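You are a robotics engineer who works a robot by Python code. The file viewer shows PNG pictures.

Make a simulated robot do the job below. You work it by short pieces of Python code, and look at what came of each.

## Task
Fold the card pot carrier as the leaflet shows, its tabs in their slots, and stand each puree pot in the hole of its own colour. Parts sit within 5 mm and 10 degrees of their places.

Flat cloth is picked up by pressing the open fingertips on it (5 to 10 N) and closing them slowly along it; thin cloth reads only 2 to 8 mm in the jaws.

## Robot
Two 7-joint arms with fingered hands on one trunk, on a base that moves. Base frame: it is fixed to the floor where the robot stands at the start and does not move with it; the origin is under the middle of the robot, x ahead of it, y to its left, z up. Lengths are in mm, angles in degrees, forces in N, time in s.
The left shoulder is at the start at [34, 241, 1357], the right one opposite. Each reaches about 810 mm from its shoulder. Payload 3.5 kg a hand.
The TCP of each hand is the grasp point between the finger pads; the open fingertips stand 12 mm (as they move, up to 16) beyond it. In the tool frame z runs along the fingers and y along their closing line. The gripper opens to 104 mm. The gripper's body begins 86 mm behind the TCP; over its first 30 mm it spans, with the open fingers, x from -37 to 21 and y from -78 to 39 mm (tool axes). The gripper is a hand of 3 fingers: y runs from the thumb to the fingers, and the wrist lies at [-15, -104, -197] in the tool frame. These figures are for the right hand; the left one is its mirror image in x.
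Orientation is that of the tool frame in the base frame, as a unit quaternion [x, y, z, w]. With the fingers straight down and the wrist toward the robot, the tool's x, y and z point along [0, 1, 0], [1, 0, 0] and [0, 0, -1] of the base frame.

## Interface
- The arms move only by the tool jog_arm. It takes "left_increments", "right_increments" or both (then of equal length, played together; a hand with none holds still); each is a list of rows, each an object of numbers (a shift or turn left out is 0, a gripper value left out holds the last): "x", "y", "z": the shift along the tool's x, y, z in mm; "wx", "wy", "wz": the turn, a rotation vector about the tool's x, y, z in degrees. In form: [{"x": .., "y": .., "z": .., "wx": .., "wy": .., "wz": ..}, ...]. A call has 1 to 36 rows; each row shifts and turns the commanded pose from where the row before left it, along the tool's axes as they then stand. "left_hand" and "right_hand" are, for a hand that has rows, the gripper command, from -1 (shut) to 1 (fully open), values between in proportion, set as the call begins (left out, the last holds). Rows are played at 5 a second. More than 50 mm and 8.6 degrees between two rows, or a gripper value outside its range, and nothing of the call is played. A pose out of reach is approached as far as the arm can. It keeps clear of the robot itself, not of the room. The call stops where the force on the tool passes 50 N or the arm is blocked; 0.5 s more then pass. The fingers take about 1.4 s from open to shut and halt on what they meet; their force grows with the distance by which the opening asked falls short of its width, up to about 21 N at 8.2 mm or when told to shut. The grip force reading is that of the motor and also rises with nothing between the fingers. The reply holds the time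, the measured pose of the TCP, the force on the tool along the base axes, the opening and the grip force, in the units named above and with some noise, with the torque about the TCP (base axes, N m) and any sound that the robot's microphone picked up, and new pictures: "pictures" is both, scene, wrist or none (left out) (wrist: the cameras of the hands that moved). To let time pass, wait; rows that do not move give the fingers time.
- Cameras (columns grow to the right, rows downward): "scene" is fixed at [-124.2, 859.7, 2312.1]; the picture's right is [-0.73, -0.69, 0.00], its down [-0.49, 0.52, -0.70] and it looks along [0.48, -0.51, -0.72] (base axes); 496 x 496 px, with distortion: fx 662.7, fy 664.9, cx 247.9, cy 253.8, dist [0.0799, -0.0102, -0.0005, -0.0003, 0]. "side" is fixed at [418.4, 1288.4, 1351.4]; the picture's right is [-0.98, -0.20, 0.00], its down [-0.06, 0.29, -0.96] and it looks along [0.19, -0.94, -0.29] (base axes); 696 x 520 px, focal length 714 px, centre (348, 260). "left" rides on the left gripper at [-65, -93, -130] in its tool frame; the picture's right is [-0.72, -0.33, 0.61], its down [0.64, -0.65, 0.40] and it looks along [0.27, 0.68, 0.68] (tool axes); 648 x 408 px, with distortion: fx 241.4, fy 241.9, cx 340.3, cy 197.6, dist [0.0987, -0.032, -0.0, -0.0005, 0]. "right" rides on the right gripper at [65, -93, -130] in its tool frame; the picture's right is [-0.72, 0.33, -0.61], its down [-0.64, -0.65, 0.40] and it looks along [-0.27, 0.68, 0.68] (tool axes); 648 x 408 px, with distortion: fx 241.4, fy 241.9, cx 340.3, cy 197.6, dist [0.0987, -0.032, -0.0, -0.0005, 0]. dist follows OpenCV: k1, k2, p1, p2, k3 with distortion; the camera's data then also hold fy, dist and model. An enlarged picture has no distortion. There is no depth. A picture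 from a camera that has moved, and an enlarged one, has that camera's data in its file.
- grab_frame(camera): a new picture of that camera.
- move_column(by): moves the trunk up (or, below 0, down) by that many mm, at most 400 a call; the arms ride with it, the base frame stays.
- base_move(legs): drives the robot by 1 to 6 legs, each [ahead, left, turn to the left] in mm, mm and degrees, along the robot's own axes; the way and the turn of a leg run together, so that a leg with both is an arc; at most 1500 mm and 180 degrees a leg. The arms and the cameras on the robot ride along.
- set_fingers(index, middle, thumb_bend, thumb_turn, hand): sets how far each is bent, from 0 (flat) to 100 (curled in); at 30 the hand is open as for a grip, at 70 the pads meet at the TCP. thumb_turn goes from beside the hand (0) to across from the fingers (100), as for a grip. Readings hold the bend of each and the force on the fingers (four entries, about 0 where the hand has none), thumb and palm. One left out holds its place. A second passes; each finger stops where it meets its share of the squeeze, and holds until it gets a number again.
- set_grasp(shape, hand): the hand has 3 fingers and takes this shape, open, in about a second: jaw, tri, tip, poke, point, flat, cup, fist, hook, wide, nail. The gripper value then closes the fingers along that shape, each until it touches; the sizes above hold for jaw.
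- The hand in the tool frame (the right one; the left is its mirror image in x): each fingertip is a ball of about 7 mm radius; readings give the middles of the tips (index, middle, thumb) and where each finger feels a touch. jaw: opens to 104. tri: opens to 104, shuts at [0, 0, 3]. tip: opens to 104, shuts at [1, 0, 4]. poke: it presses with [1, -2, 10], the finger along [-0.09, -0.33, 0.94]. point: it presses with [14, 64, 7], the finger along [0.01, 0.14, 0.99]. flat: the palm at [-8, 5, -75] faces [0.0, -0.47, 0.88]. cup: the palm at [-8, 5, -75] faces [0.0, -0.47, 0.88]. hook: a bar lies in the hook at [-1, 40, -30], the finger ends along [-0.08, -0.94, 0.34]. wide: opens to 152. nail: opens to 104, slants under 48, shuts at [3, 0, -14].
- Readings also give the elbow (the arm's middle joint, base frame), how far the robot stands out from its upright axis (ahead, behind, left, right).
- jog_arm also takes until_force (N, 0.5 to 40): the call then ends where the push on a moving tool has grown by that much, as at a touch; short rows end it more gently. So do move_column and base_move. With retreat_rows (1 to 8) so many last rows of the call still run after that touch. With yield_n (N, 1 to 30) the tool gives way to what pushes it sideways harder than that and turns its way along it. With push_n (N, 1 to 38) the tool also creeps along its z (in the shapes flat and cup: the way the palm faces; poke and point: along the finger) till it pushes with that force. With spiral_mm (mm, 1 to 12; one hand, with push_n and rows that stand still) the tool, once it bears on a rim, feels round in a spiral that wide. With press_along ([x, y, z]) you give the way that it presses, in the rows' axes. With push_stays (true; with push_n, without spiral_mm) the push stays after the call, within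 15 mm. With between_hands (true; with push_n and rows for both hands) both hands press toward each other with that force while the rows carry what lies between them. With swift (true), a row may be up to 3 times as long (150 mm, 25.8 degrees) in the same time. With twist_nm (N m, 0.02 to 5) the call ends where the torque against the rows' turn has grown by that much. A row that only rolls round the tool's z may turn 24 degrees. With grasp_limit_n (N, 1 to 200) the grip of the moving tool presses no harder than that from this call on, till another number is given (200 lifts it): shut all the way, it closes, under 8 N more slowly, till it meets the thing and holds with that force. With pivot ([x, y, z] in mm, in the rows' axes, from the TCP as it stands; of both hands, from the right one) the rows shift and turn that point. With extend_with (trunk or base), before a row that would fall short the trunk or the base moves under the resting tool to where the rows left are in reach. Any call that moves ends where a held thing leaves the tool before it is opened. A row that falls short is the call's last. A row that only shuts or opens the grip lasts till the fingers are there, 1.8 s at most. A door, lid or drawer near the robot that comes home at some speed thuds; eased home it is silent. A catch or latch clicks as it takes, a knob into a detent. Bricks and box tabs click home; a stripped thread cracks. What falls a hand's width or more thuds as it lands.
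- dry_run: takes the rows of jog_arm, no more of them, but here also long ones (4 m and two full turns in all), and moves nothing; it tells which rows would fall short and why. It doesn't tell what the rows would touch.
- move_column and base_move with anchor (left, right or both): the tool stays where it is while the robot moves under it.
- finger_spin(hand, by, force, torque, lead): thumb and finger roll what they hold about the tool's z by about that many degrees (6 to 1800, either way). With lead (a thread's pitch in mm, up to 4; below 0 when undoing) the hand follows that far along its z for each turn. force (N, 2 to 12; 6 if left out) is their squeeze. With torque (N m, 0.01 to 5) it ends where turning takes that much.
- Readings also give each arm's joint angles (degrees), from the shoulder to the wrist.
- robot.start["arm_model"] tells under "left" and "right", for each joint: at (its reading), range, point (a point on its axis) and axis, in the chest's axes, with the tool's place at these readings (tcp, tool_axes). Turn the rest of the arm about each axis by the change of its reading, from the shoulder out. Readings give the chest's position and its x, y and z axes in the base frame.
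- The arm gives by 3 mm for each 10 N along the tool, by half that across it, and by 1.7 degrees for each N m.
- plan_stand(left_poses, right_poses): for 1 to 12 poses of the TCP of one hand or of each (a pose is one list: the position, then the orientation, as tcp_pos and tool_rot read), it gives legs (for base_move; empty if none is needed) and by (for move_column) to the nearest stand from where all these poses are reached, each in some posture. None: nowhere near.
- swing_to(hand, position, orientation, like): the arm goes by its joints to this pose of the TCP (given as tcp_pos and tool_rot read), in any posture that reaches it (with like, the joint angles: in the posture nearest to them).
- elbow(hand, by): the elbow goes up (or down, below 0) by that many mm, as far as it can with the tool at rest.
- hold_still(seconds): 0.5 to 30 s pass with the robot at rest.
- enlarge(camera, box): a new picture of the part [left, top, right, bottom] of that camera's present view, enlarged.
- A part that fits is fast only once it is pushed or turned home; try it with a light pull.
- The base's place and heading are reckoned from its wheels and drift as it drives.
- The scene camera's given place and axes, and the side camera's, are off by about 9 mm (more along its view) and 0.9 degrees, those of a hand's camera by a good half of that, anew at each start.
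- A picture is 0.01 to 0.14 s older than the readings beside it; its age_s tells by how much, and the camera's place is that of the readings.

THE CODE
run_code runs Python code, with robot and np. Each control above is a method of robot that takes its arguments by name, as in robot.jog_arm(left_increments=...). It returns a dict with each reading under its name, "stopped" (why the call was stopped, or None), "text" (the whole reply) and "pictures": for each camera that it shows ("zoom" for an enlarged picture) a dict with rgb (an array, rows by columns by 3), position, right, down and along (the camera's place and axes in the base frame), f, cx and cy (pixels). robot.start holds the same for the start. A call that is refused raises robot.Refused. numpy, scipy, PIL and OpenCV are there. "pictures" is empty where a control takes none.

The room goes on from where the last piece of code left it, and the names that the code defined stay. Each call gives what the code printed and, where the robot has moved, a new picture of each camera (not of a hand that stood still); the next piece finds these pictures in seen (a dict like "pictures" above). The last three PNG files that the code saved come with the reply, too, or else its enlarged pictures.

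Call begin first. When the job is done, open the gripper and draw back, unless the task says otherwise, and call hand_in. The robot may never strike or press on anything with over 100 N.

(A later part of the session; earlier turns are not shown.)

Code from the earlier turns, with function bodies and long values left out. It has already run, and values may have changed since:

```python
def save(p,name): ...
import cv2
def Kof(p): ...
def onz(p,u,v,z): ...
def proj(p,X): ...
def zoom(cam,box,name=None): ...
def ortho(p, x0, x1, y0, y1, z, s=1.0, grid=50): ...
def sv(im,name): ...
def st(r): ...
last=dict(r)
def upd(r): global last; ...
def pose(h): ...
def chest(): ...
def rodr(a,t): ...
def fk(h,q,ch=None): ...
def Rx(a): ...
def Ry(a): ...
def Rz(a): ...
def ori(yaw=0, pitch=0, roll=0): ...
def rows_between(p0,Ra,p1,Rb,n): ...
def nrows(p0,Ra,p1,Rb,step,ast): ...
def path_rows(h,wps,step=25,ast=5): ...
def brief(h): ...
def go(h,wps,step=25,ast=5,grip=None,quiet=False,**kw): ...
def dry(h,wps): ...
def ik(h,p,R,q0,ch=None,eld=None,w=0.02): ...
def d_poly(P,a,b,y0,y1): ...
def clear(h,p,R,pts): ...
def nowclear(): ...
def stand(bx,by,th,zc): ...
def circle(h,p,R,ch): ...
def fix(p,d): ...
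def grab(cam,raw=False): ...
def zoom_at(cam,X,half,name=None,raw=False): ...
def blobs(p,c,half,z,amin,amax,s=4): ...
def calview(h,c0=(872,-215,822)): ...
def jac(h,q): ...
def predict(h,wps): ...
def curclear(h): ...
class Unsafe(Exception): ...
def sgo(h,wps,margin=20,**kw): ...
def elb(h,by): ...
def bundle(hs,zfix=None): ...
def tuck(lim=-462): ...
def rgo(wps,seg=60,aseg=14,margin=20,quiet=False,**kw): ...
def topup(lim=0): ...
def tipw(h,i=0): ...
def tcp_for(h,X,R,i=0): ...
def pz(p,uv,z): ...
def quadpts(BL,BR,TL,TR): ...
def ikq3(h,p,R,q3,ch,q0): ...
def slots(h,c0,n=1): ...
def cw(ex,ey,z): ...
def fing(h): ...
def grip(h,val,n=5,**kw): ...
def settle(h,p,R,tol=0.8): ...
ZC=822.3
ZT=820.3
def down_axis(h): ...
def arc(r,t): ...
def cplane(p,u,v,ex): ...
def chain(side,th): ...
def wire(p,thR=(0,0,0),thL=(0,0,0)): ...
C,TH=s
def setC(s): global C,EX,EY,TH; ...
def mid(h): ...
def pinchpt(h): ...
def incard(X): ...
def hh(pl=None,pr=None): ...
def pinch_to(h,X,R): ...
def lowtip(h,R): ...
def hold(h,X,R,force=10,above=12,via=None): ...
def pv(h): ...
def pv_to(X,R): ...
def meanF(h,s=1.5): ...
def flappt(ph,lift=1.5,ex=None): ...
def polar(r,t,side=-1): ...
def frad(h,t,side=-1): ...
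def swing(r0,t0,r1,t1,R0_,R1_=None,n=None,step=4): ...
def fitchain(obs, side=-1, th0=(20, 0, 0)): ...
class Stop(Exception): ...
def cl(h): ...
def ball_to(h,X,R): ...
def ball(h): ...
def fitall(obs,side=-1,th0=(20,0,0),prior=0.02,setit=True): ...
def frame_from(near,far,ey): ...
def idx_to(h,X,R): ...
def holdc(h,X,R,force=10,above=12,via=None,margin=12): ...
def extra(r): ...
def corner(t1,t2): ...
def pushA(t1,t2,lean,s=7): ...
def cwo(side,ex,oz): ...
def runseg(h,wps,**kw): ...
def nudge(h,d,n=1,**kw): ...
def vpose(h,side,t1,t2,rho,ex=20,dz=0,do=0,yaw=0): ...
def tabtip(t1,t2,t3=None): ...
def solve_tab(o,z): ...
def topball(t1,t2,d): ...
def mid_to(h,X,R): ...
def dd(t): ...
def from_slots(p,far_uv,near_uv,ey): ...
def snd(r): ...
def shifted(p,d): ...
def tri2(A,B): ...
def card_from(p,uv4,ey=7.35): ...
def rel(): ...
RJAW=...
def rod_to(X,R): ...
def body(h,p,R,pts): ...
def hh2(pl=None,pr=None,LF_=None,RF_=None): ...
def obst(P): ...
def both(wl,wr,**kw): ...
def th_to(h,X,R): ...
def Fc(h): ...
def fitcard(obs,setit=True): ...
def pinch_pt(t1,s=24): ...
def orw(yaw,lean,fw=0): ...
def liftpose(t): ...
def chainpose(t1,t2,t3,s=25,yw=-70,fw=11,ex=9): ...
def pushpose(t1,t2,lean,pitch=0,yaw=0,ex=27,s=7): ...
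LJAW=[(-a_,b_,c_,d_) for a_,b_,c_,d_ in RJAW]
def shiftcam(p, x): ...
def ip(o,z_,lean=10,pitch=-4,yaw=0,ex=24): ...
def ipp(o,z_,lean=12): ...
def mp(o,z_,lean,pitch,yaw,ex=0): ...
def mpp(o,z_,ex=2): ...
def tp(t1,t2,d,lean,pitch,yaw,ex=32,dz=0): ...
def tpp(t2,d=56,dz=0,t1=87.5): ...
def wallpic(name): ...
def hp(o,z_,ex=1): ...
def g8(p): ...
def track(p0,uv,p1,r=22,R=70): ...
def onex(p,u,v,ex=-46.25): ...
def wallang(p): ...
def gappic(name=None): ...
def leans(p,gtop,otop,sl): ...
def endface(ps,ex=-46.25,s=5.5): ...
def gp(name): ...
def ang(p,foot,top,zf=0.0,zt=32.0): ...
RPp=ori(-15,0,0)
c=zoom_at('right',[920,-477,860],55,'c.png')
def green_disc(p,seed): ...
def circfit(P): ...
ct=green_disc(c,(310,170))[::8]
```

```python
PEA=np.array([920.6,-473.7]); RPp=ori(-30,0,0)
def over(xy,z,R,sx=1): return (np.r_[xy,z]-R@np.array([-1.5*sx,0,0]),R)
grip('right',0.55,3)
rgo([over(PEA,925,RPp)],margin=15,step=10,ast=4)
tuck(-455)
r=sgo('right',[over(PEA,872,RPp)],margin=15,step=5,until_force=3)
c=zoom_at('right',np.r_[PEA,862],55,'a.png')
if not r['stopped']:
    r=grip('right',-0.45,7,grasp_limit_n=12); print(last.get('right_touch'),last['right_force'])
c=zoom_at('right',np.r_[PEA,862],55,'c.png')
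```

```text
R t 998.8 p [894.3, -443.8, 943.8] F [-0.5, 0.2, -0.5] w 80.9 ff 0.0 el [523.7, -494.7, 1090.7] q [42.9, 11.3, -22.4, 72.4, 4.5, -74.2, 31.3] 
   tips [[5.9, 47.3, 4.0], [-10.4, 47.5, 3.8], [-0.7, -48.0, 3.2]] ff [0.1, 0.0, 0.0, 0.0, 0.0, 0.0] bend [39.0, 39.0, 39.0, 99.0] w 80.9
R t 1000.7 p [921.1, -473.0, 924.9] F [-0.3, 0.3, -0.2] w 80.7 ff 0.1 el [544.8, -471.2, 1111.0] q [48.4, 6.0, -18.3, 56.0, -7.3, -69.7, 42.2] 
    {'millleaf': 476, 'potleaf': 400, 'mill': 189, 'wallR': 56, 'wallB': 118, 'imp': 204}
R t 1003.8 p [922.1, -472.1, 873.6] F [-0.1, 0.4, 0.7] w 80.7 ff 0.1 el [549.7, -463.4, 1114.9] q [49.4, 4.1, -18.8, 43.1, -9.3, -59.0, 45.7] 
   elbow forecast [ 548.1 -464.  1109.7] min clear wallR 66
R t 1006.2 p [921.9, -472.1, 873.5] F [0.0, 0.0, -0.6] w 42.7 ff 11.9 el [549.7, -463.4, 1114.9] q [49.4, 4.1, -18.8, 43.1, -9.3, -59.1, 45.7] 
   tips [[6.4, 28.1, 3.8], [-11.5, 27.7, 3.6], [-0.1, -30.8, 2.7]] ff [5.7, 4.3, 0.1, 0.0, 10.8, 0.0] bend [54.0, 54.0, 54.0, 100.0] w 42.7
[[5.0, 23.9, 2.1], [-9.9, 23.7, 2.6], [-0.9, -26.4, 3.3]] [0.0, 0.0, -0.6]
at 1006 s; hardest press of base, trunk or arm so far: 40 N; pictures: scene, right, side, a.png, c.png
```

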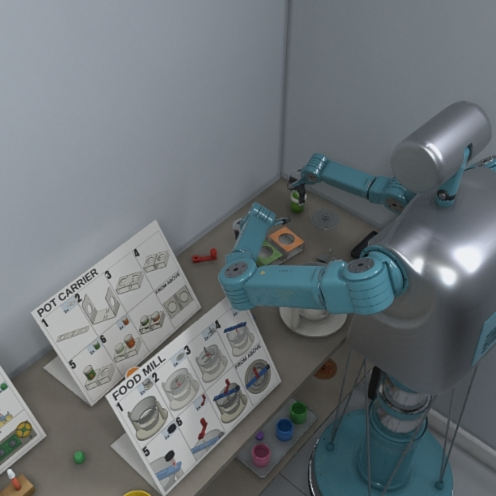

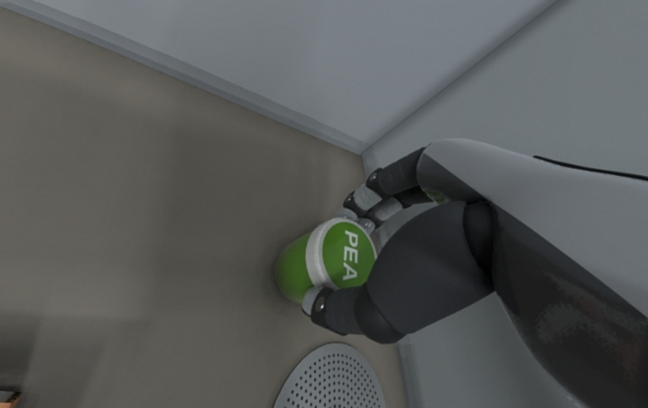

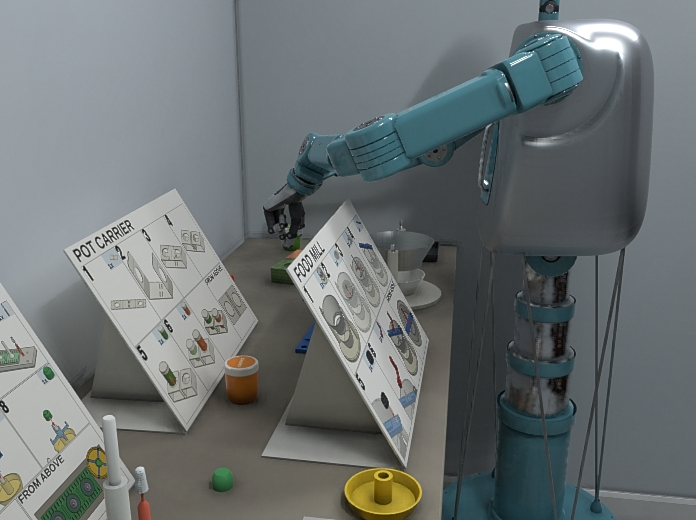

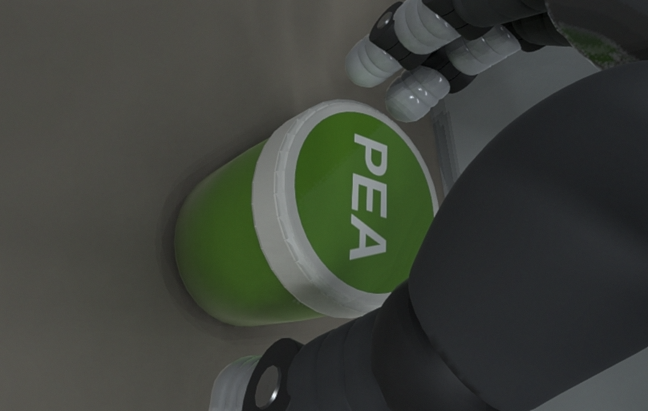

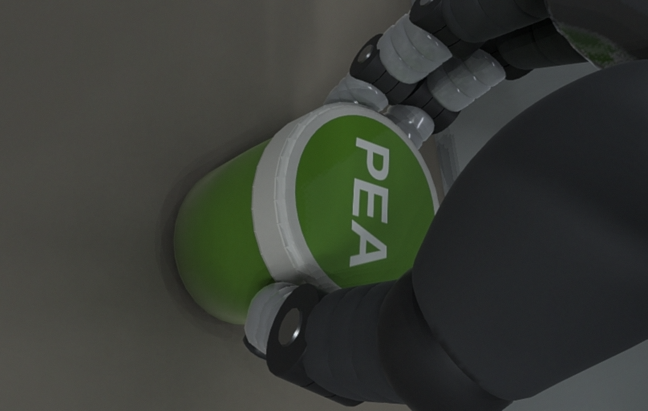

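```python
import inspect
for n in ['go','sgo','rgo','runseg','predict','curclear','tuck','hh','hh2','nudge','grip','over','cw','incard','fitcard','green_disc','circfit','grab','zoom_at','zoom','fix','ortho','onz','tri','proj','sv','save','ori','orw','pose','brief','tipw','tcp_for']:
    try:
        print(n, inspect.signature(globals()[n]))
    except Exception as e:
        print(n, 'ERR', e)
brief()
print(C,TH)
for c in ['scene','side','right','left']:
    p=grab(c)
```

```text
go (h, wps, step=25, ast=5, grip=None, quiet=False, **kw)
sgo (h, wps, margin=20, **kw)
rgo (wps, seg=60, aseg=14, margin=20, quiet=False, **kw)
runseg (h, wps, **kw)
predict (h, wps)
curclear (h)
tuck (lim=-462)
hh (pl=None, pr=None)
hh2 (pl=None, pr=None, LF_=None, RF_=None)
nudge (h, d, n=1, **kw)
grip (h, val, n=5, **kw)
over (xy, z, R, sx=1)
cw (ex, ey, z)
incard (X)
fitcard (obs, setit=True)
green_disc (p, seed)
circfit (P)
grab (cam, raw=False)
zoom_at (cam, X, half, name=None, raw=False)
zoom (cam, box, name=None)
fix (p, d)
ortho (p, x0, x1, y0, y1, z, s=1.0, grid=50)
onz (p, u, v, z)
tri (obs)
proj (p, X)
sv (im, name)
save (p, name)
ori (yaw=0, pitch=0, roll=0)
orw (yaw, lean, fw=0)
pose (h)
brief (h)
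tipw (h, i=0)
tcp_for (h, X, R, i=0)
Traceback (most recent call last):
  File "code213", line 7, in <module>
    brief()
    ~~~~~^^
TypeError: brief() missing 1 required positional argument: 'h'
at 1006 s; hardest press of base, trunk or arm so far: 40 N; pictures: none, as the robot has not moved
```

```python
brief('left');brief('right')
print(C,TH)
for c in ['scene','side','right']:
    p=grab(c); save(p,'now_'+c+'.png')
```

```text
L t 1006.2 p [835.4, -139.9, 934.4] F [0.3, -0.7, 0.1] w 0.0 ff 8.3 el [590.9, 132.5, 1182.6] q [67.7, 25.0, -83.6, 83.6, 40.6, -59.7, 58.0] 
R t 1006.2 p [921.9, -472.1, 873.5] F [0.0, 0.0, -0.6] w 42.7 ff 11.9 el [549.7, -463.4, 1114.9] q [49.4, 4.1, -18.8, 43.1, -9.3, -59.1, 45.7] 
[ 832.9 -266.9] -7.4404795792788025
at 1006 s; hardest press of base, trunk or arm so far: 40 N; pictures: now_scene.png, now_side.png, now_right.png
```

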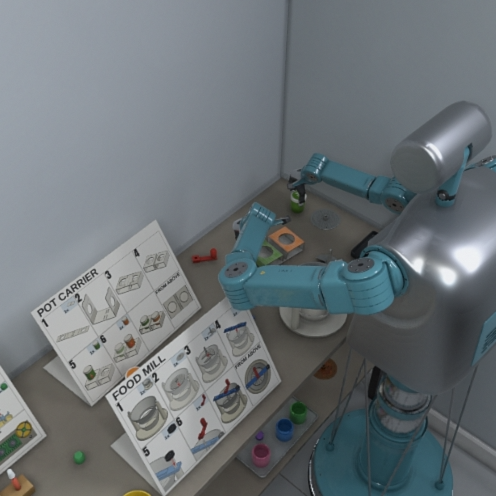

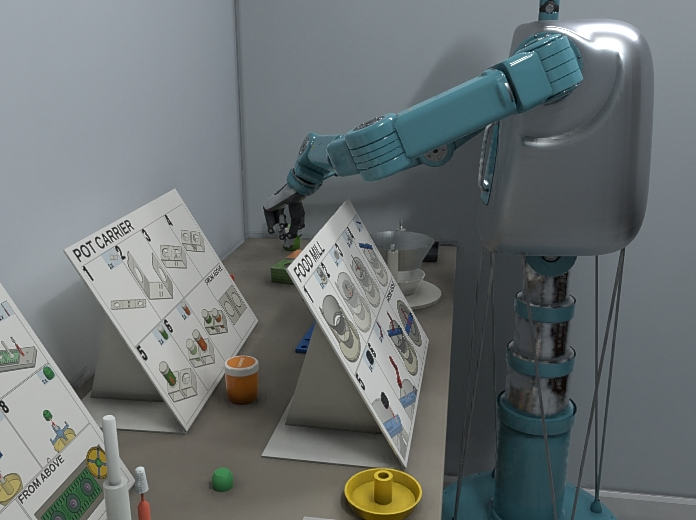

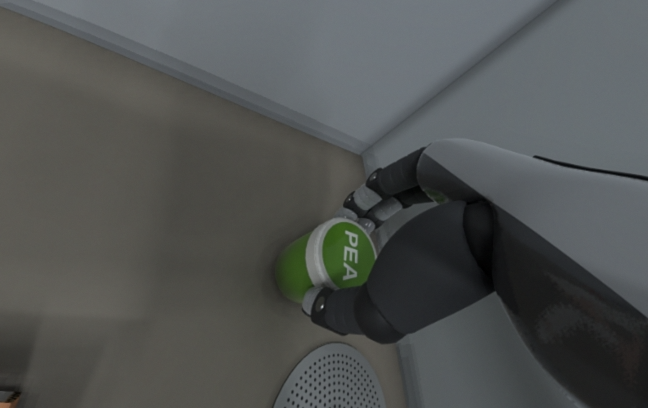

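```python
p,R=pose('right')
r=upd(robot.hold_still(seconds=1)); print(r['right_force'])
r=sgo('right',[(p+[0,0,12],R)],margin=8,step=4)
brief('right')
r=upd(robot.hold_still(seconds=1)); print(r['right_force'])
r=sgo('right',[(np.r_[p[:2],935],R)],margin=8,step=12)
brief('right'); fing('right')
z=zoom_at('right',pose('right')[0]+[0,0,-20],55,'a.png')
z=zoom_at('scene',pose('right')[0]+[0,0,-20],70,'b.png')
```

```text
[0.2, -1.6, 0.6]
R t 1008.1 p [921.0, -472.4, 885.6] F [0.3, -0.2, -0.5] w 42.4 ff 12.4 el [548.9, -464.9, 1111.4] q [49.0, 4.6, -18.5, 46.5, -8.9, -61.8, 44.8] 
   elbow forecast [ 547.7 -465.3 1109.3] min clear wallR 63
R t 1008.1 p [921.0, -472.4, 885.6] F [0.3, -0.2, -0.5] w 42.4 ff 12.4 el [548.9, -464.9, 1111.4] q [49.0, 4.6, -18.5, 46.5, -8.9, -61.8, 44.8] 
[0.0, 0.2, -0.4]
R t 1010.6 p [923.2, -472.7, 934.7] F [-1.0, -0.5, -0.8] w 42.6 ff 12.4 el [547.2, -471.5, 1112.2] q [49.3, 5.6, -17.4, 56.3, -7.5, -71.2, 41.6] 
   elbow forecast [ 548.1 -471.8 1110.7] min clear wallR 57
R t 1010.6 p [923.2, -472.7, 934.7] F [-1.0, -0.5, -0.8] w 42.6 ff 12.4 el [547.2, -471.5, 1112.2] q [49.3, 5.6, -17.4, 56.3, -7.5, -71.2, 41.6] 
   tips [[6.4, 28.1, 3.8], [-11.5, 27.7, 3.6], [1.2, -30.5, 3.6]] ff [5.6, 5.0, 0.0, 0.0, 11.2, 0.1] bend [54.0, 54.0, 54.0, 100.0] w 42.6
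at 1011 s; hardest press of base, trunk or arm so far: 40 N; pictures: scene, right, side, a.png, b.png
```

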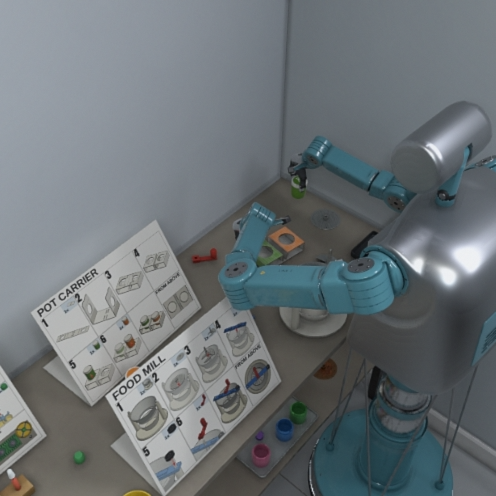

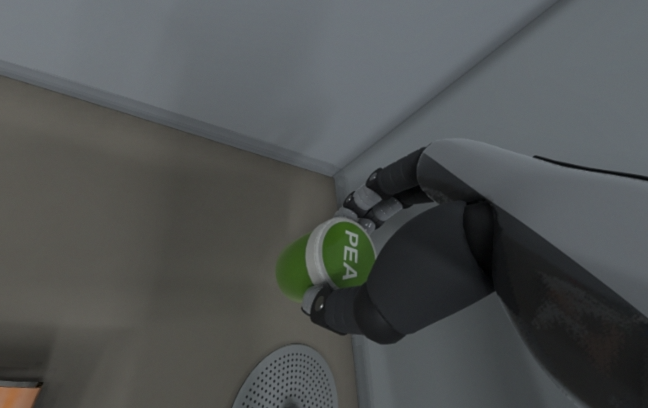

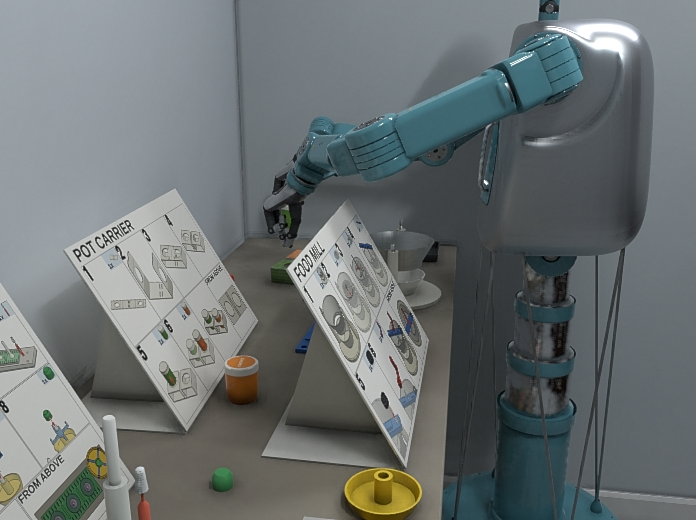

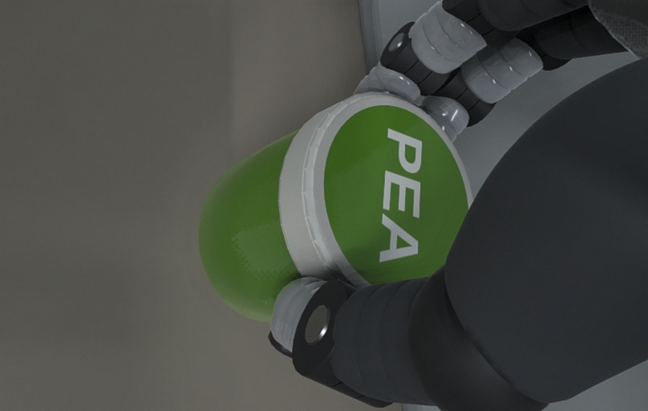

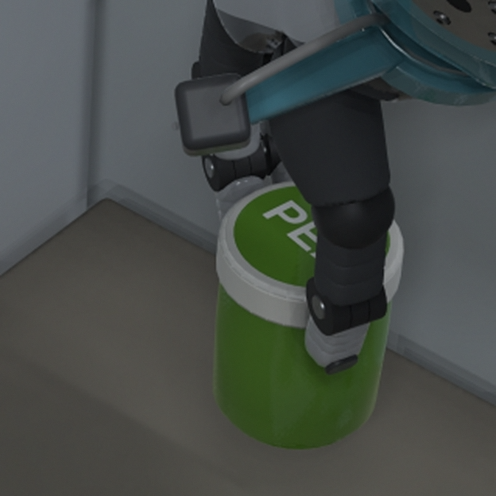

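```python
pl,Rl=pose('left')
G=cw(0,44.5,0)[:2]; print(G)
for tgt,Rn in [((820,-60,1000),ori(-25,-3,0)),((800,-40,1010),ori(-35,0,0)),((830,-30,1010),ori(-30,0,0)),((850,-40,990),ori(-40,0,0)),((850,-20,1020),ori(-45,0,0))]:
    w_,err,el,q=predict('left',[(np.array(tgt,float),Rn)])
    print(tgt,w_,round(err,1),el.round(),q.round())
    for yw in (-30,-7,10):
        pr=over(G,880,ori(yw,0,0))
        print('   yaw',yw,hh2((np.array(tgt,float),Rn),pr,LJAW,RJAW), hh2((np.array(tgt,float),Rn),over(G,935,ori(yw,0,0)),LJAW,RJAW))
for yw in (-30,-7,10,25):
    w_,err,el,q=predict('right',[over(G,935,ori(yw,0,0)),over(G,875,ori(yw,0,0))])
    print(yw,w_,round(err,1),el.round(),q.round())
print(RJAW,LJAW)
```

```text
[ 838.6 -222.8]
(820, -60, 1000) {'millleaf': 43, 'potleaf': 150, 'mill': 97, 'wallR': 396, 'wallB': 196, 'imp': 237} 0.0 [ 568.  212. 1227.] [ 74.  42. -82.  98.  55. -59.  39.]
   yaw -30 (48, (5, 0)) (25, (4, 5))
   yaw -7 (76, (14, 5)) (54, (5, 5))
   yaw 10 (105, (7, 4)) (68, (5, 5))
(800, -40, 1010) {'millleaf': 42, 'potleaf': 156, 'mill': 95, 'wallR': 397, 'wallB': 198, 'imp': 236} 0.0 [ 544.  245. 1237.] [ 75.  50. -83. 104.  61. -51.  27.]
   yaw -30 (34, (7, 5)) (29, (4, 5))
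   yaw -7 (79, (7, 5)) (69, (4, 5))
   yaw 10 (112, (7, 5)) (102, (4, 5))
(830, -30, 1010) {'millleaf': 42, 'potleaf': 133, 'mill': 96, 'wallR': 397, 'wallB': 195, 'imp': 237} 0.0 [ 553.  235. 1235.] [ 75.  47. -82.  97.  60. -52.  28.]
   yaw -30 (68, (7, 5)) (53, (4, 5))
   yaw -7 (113, (14, 5)) (86, (5, 5))
   yaw 10 (134, (7, 4)) (106, (5, 5))
(850, -40, 990) {'millleaf': 42, 'potleaf': 112, 'mill': 95, 'wallR': 400, 'wallB': 180, 'imp': 237} 0.0 [ 567.  215. 1229.] [ 75.  43. -84.  86.  72. -46.   8.]
   yaw -30 (69, (4, 5)) (53, (4, 5))
   yaw -7 (110, (4, 5)) (81, (5, 5))
   yaw 10 (115, (7, 4)) (105, (5, 5))
(850, -20, 1020) {'millleaf': 43, 'potleaf': 115, 'mill': 97, 'wallR': 400, 'wallB': 179, 'imp': 238} 0.0 [ 561.  227. 1242.] [ 77.  46. -81.  86.  81. -49.  -5.]
   yaw -30 (77, (7, 5)) (70, (4, 5))
   yaw -7 (122, (7, 5)) (114, (4, 5))
   yaw 10 (138, (7, 4)) (127, (9, 4))
-30 {'millleaf': 218, 'potleaf': 187, 'mill': 58, 'wallR': 63, 'wallB': 121, 'imp': 146} 0.0 [ 511. -339. 1095.] [ 41. -18. -33.  50. -27. -76.  69.]
-7 {'millleaf': 222, 'potleaf': 228, 'mill': 45, 'wallR': 61, 'wallB': 121, 'imp': 145} 0.0 [ 499. -376. 1071.] [ 37. -11. -35.  63. -14. -69.  45.]
10 {'millleaf': 242, 'potleaf': 260, 'mill': 29, 'wallR': 60, 'wallB': 121, 'imp': 141} 0.0 [ 499. -400. 1066.] [ 36.  -6. -35.  67.  -1. -63.  25.]
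25 {'millleaf': 266, 'potleaf': 261, 'mill': 26, 'wallR': 59, 'wallB': 121, 'imp': 140} 0.0 [ 506. -417. 1068.] [ 38.  -3. -35.  66.  12. -60.   7.]
[(6, 52, 4, 7), (-11, 52, 4, 7), (6, 56, -20, 9), (-11, 56, -20, 9), (6, 54, -42, 9), (-11, 54, -42, 9), (0, -52, 3, 7), (0, -55, -22, 10), (0, -54, -45, 13), (0, -50, -65, 16)] [(-6, 52, 4, 7), (11, 52, 4, 7), (-6, 56, -20, 9), (11, 56, -20, 9), (-6, 54, -42, 9), (11, 54, -42, 9), (0, -52, 3, 7), (0, -55, -22, 10), (0, -54, -45, 13), (0, -50, -65, 16)]
at 1011 s; hardest press of base, trunk or arm so far: 40 N; pictures: none, as the robot has not moved
```

```python
r=sgo('left',[(np.array([835,-120,975.]),ori(-15,-3,0)),(np.array([850,-20,1020.]),ori(-45,0,0))],margin=12)
RP=ori(-12,0,0)
r=rgo([over(G,930,RP)],margin=15,step=20)
print(hh2(None,None,LJAW,RJAW)); fing('right')
zr=zoom_at('right',np.r_[G,860],75,'a.png')
zs=zoom_at('scene',np.r_[G,870],85,'b.png')
zl=zoom_at('left',np.r_[G,870],85,'c.png')
```

```text
L t 1012.8 p [849.8, -21.0, 1019.6] F [-0.5, -0.3, 1.0] w 0.0 ff 7.8 el [558.7, 227.3, 1238.2] q [75.8, 45.4, -79.5, 85.7, 80.4, -49.7, -4.8] 
   elbow forecast [ 560.2  227.3 1239.8] min clear millleaf 98
R t 1016.8 p [838.5, -221.9, 930.1] F [-0.4, 1.2, -0.7] w 42.6 ff 11.9 el [539.0, -414.5, 1104.2] q [48.3, -2.0, -53.5, 70.6, 1.6, -81.9, 61.1] 
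    {'millleaf': 220, 'potleaf': 237, 'mill': 91, 'wallR': 101, 'wallB': 200, 'imp': 183}
(105, (4, 5))
   tips [[6.5, 26.9, 3.8], [-11.5, 27.7, 3.6], [0.3, -30.6, 3.6]] ff [5.9, 4.6, 0.0, 0.1, 11.0, 0.1] bend [54.0, 54.0, 53.0, 100.0] w 42.6
at 1017 s; hardest press of base, trunk or arm so far: 40 N; pictures: scene, right, left, side, a.png, b.png, c.png
```

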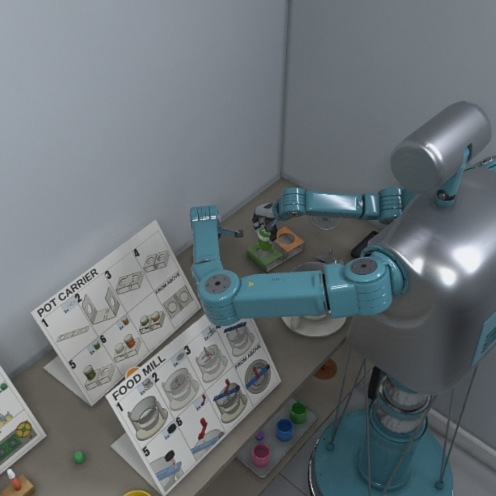

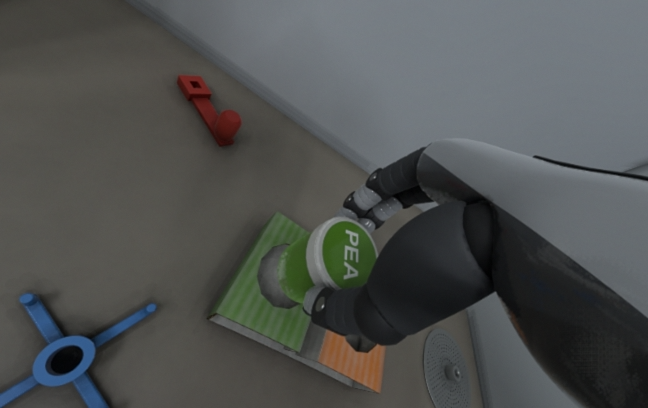

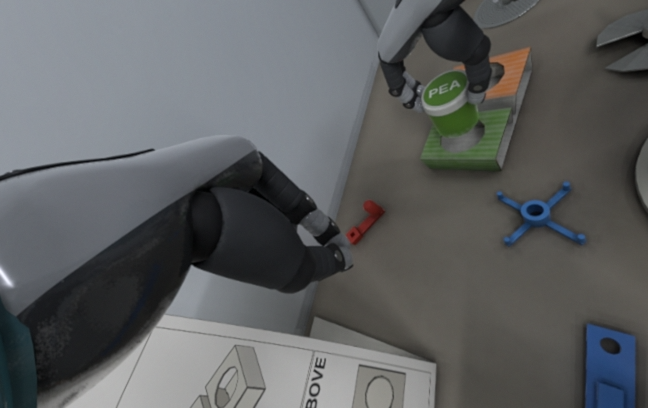

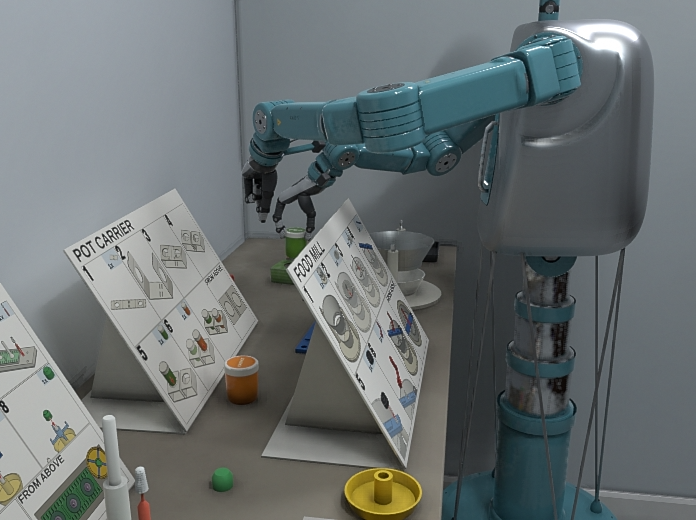

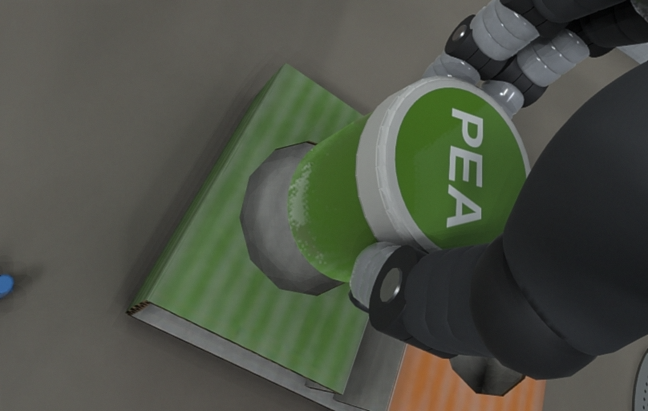

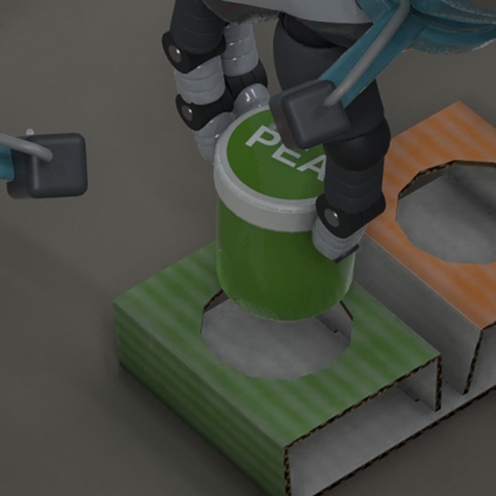

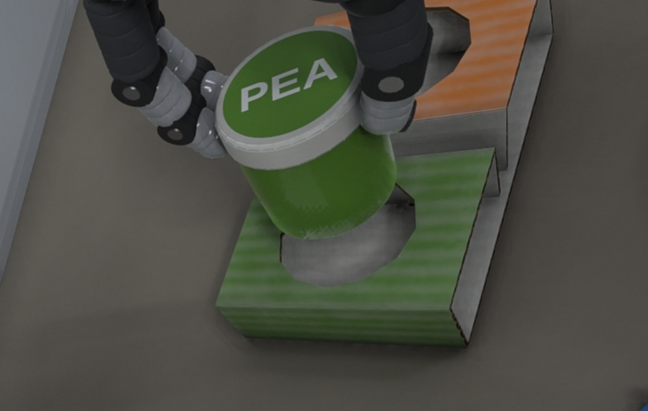

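```python
r=sgo('right',[over(G,914,RP)],margin=15,step=8)
def ovl(z,items,name,sc=2):
    im=cv2.resize(np.asarray(z['rgb']).astype(np.uint8),None,fx=sc,fy=sc,interpolation=cv2.INTER_CUBIC)
    im=np.clip(im.astype(float)*1.35,0,255).astype(np.uint8)
    for c,rr,col in items:
        a=np.radians(np.arange(0,360,10)); P=np.array(c)+np.c_[rr*np.cos(a),rr*np.sin(a),0*a]
        for u,v in proj(z,P): cv2.circle(im,(int(round((u+.5)*sc-.5)),int(round((v+.5)*sc-.5))),1,col,-1)
    sv(im,name)
def potviews(h,hole,sx=1,ax=(-1.5,-1),cams=('right','scene','left'),bot=53):
    p,R=pose(h); top=p+R@np.array([ax[0]*sx,ax[1],bot-60]); b=p+R@np.array([ax[0]*sx,ax[1],bot])
    its=[(np.r_[hole,ZC+33],26.4,(255,0,0)),(b,22,(0,255,255)),(top,25.3,(255,0,255)),(b+[0,0,4],24,(255,255,0))]
    out=[]
    for c,n in zip(cams,'abc'):
        z=zoom_at(c,np.r_[hole,880],55 if c!='side' else 70); ovl(z,its,n+'.png'); out.append(z)
    return out
H0=cw(0,45.2,0)[:2]
zz=potviews('right',H0)
```

```text
R t 1017.7 p [838.9, -221.3, 914.5] F [-0.4, 0.1, -1.8] w 42.6 ff 12.0 el [542.1, -417.2, 1104.9] q [49.2, -1.2, -57.0, 68.0, 3.8, -78.8, 63.5] 
   elbow forecast [ 537.9 -414.  1098.1] min clear mill 78
at 1018 s; hardest press of base, trunk or arm so far: 40 N; pictures: scene, right, side, a.png, b.png, c.png
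```

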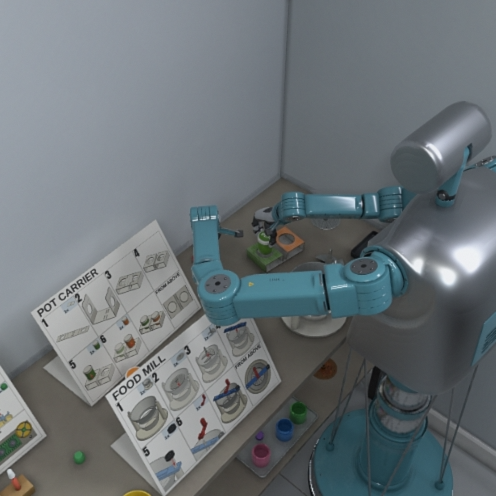

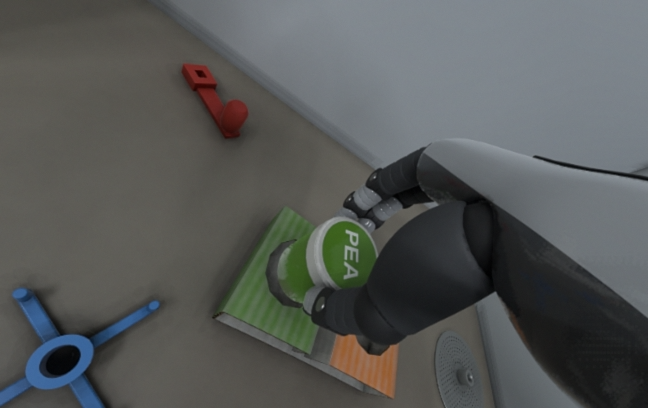

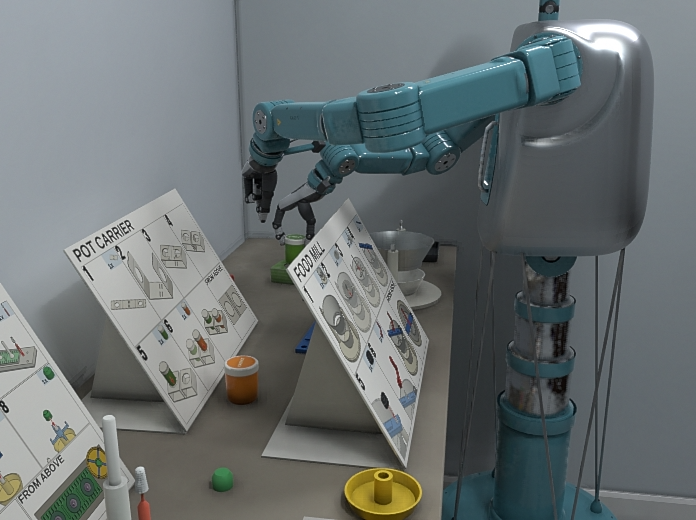

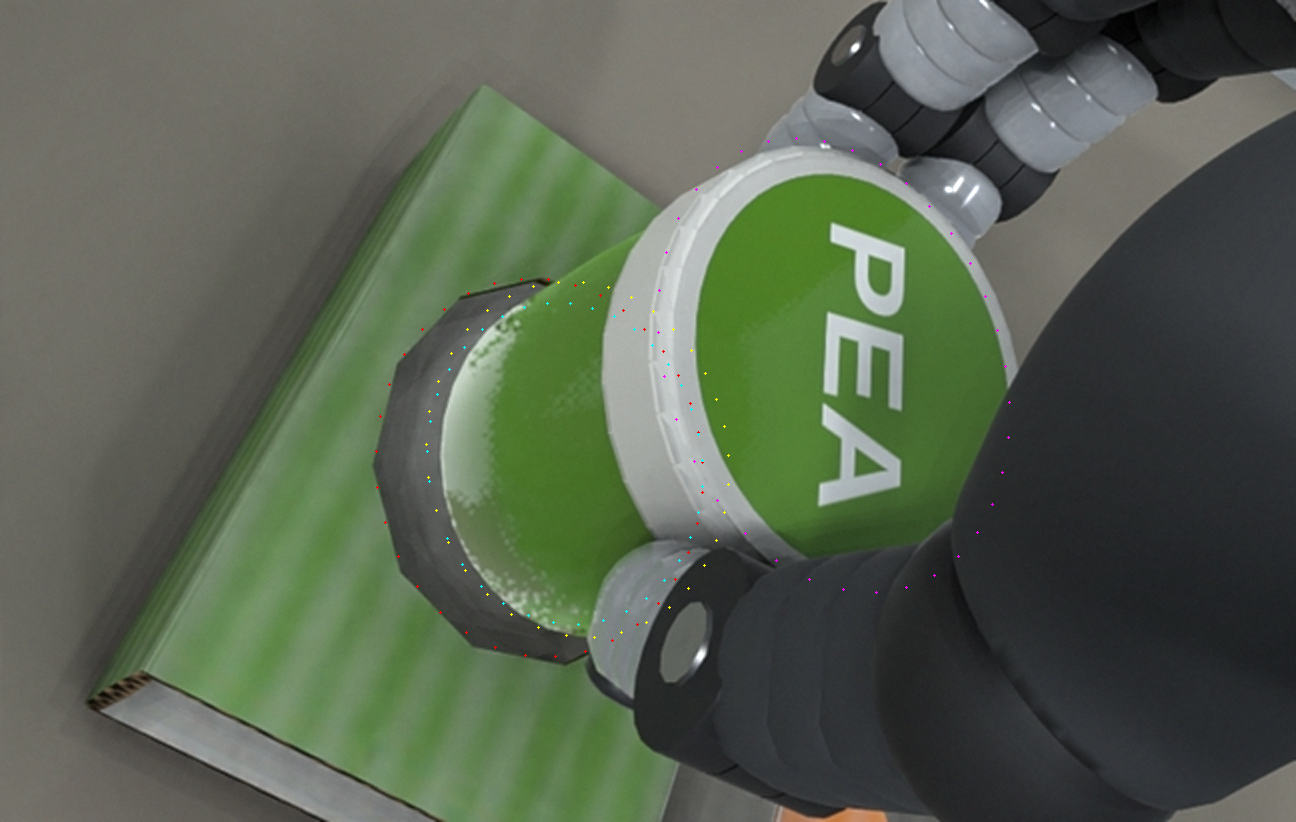

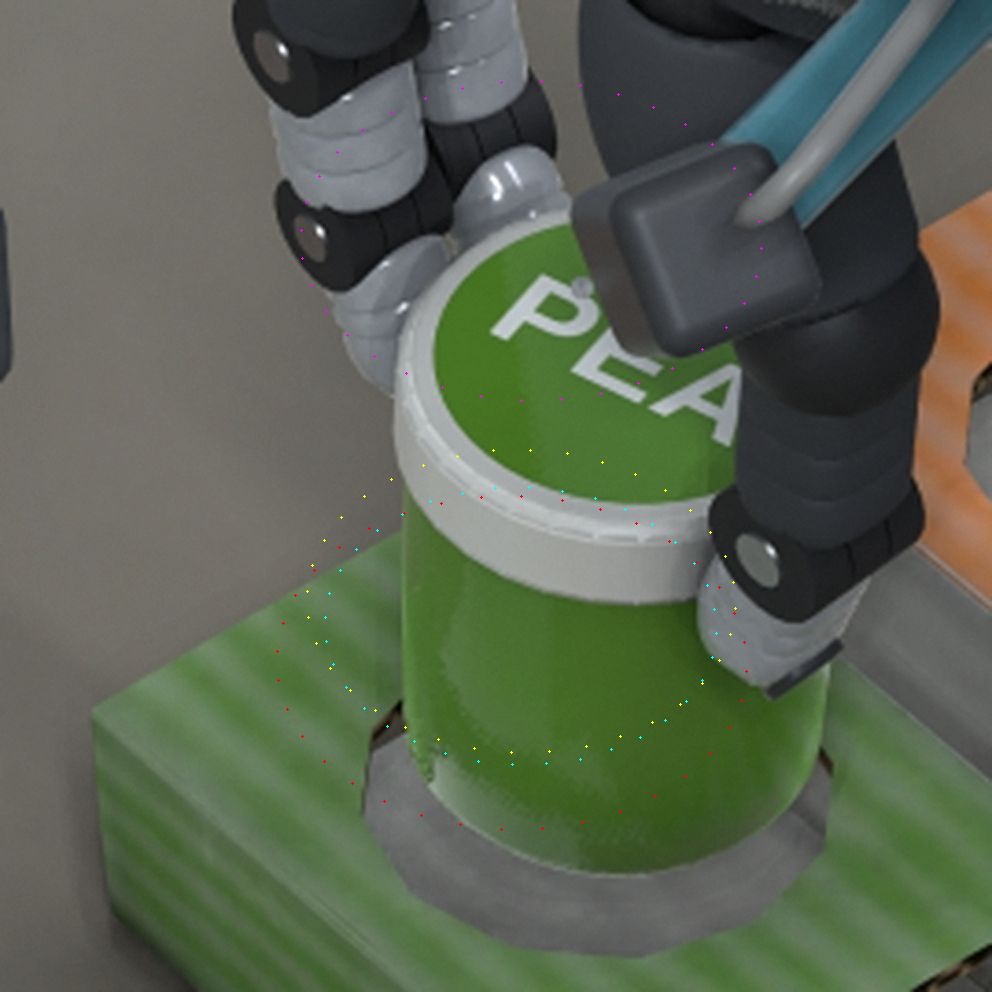

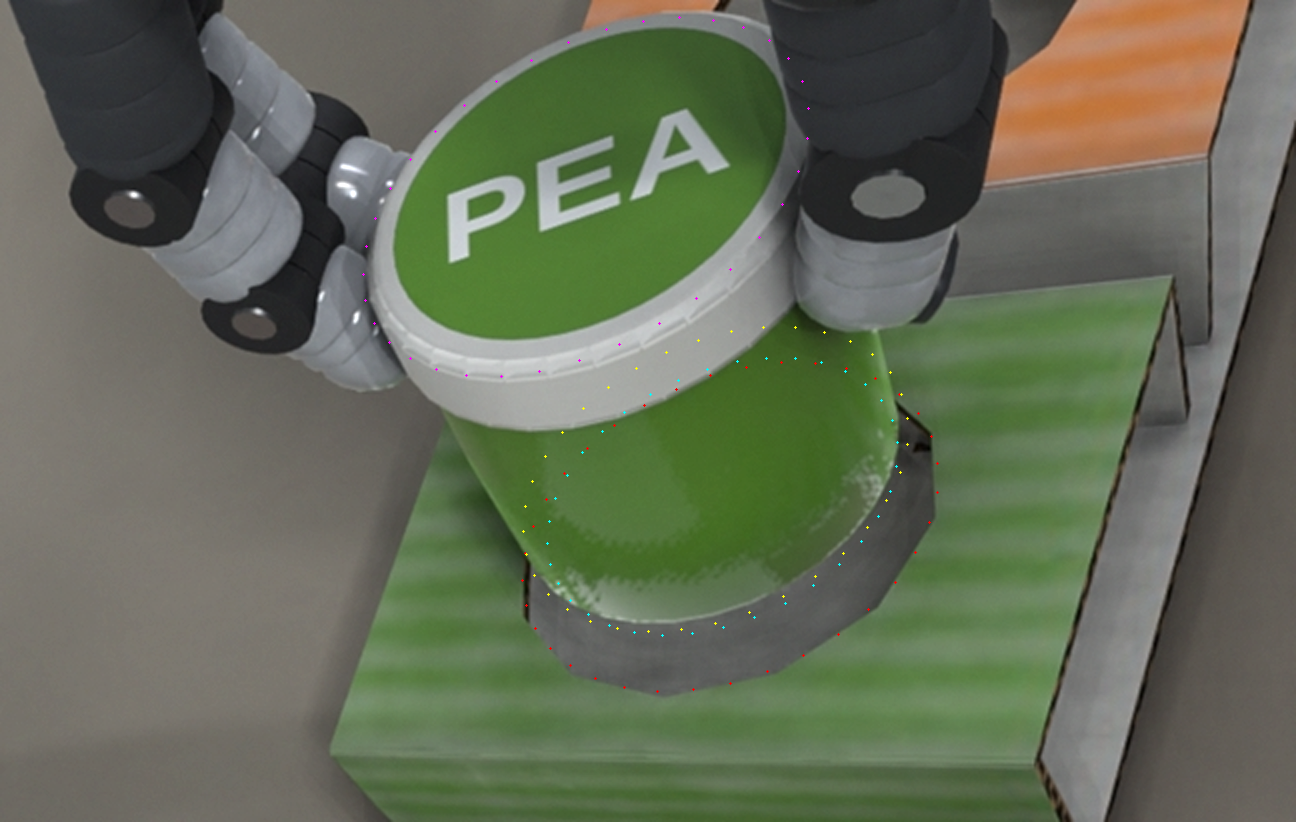

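```python
r=nudge('right',[1.2,0.4,0],1); brief('right')
for k in range(3):
    r=nudge('right',[0,0,-10],4,until_force=3.0); brief('right'); 
    if r['stopped']: break
fing('right')
zz=potviews('right',H0)
```

```text
R t 1018.4 p [840.5, -220.6, 913.4] F [-1.0, 0.3, -0.4] w 42.6 ff 12.2 el [544.3, -419.6, 1102.6] q [49.3, -1.5, -57.0, 67.4, 3.7, -78.5, 63.5] 
R t 1019.5 p [840.1, -221.3, 904.0] F [0.5, 0.1, -0.6] w 42.6 ff 11.7 el [541.3, -415.9, 1104.5] q [48.9, -1.7, -57.2, 65.9, 3.3, -76.9, 63.8] 
R t 1021.1 p [840.1, -220.7, 894.0] F [0.9, -0.9, -0.6] w 42.6 ff 11.8 el [544.0, -416.9, 1106.3] q [49.8, -1.3, -60.5, 63.9, 5.0, -74.9, 66.2] 
R t 1022.4 p [839.6, -219.9, 884.9] F [1.1, 0.4, -1.1] w 42.7 ff 11.5 el [539.5, -417.5, 1103.3] q [49.3, -1.7, -60.7, 62.0, 4.5, -73.1, 66.6] 
   tips [[6.5, 26.9, 3.8], [-11.5, 27.7, 3.6], [0.6, -30.7, 2.7]] ff [6.3, 4.3, 0.1, 0.1, 10.7, 0.0] bend [54.0, 54.0, 55.0, 100.0] w 42.7
at 1022 s; hardest press of base, trunk or arm so far: 40 N; pictures: scene, right, side, a.png, b.png, c.png
```

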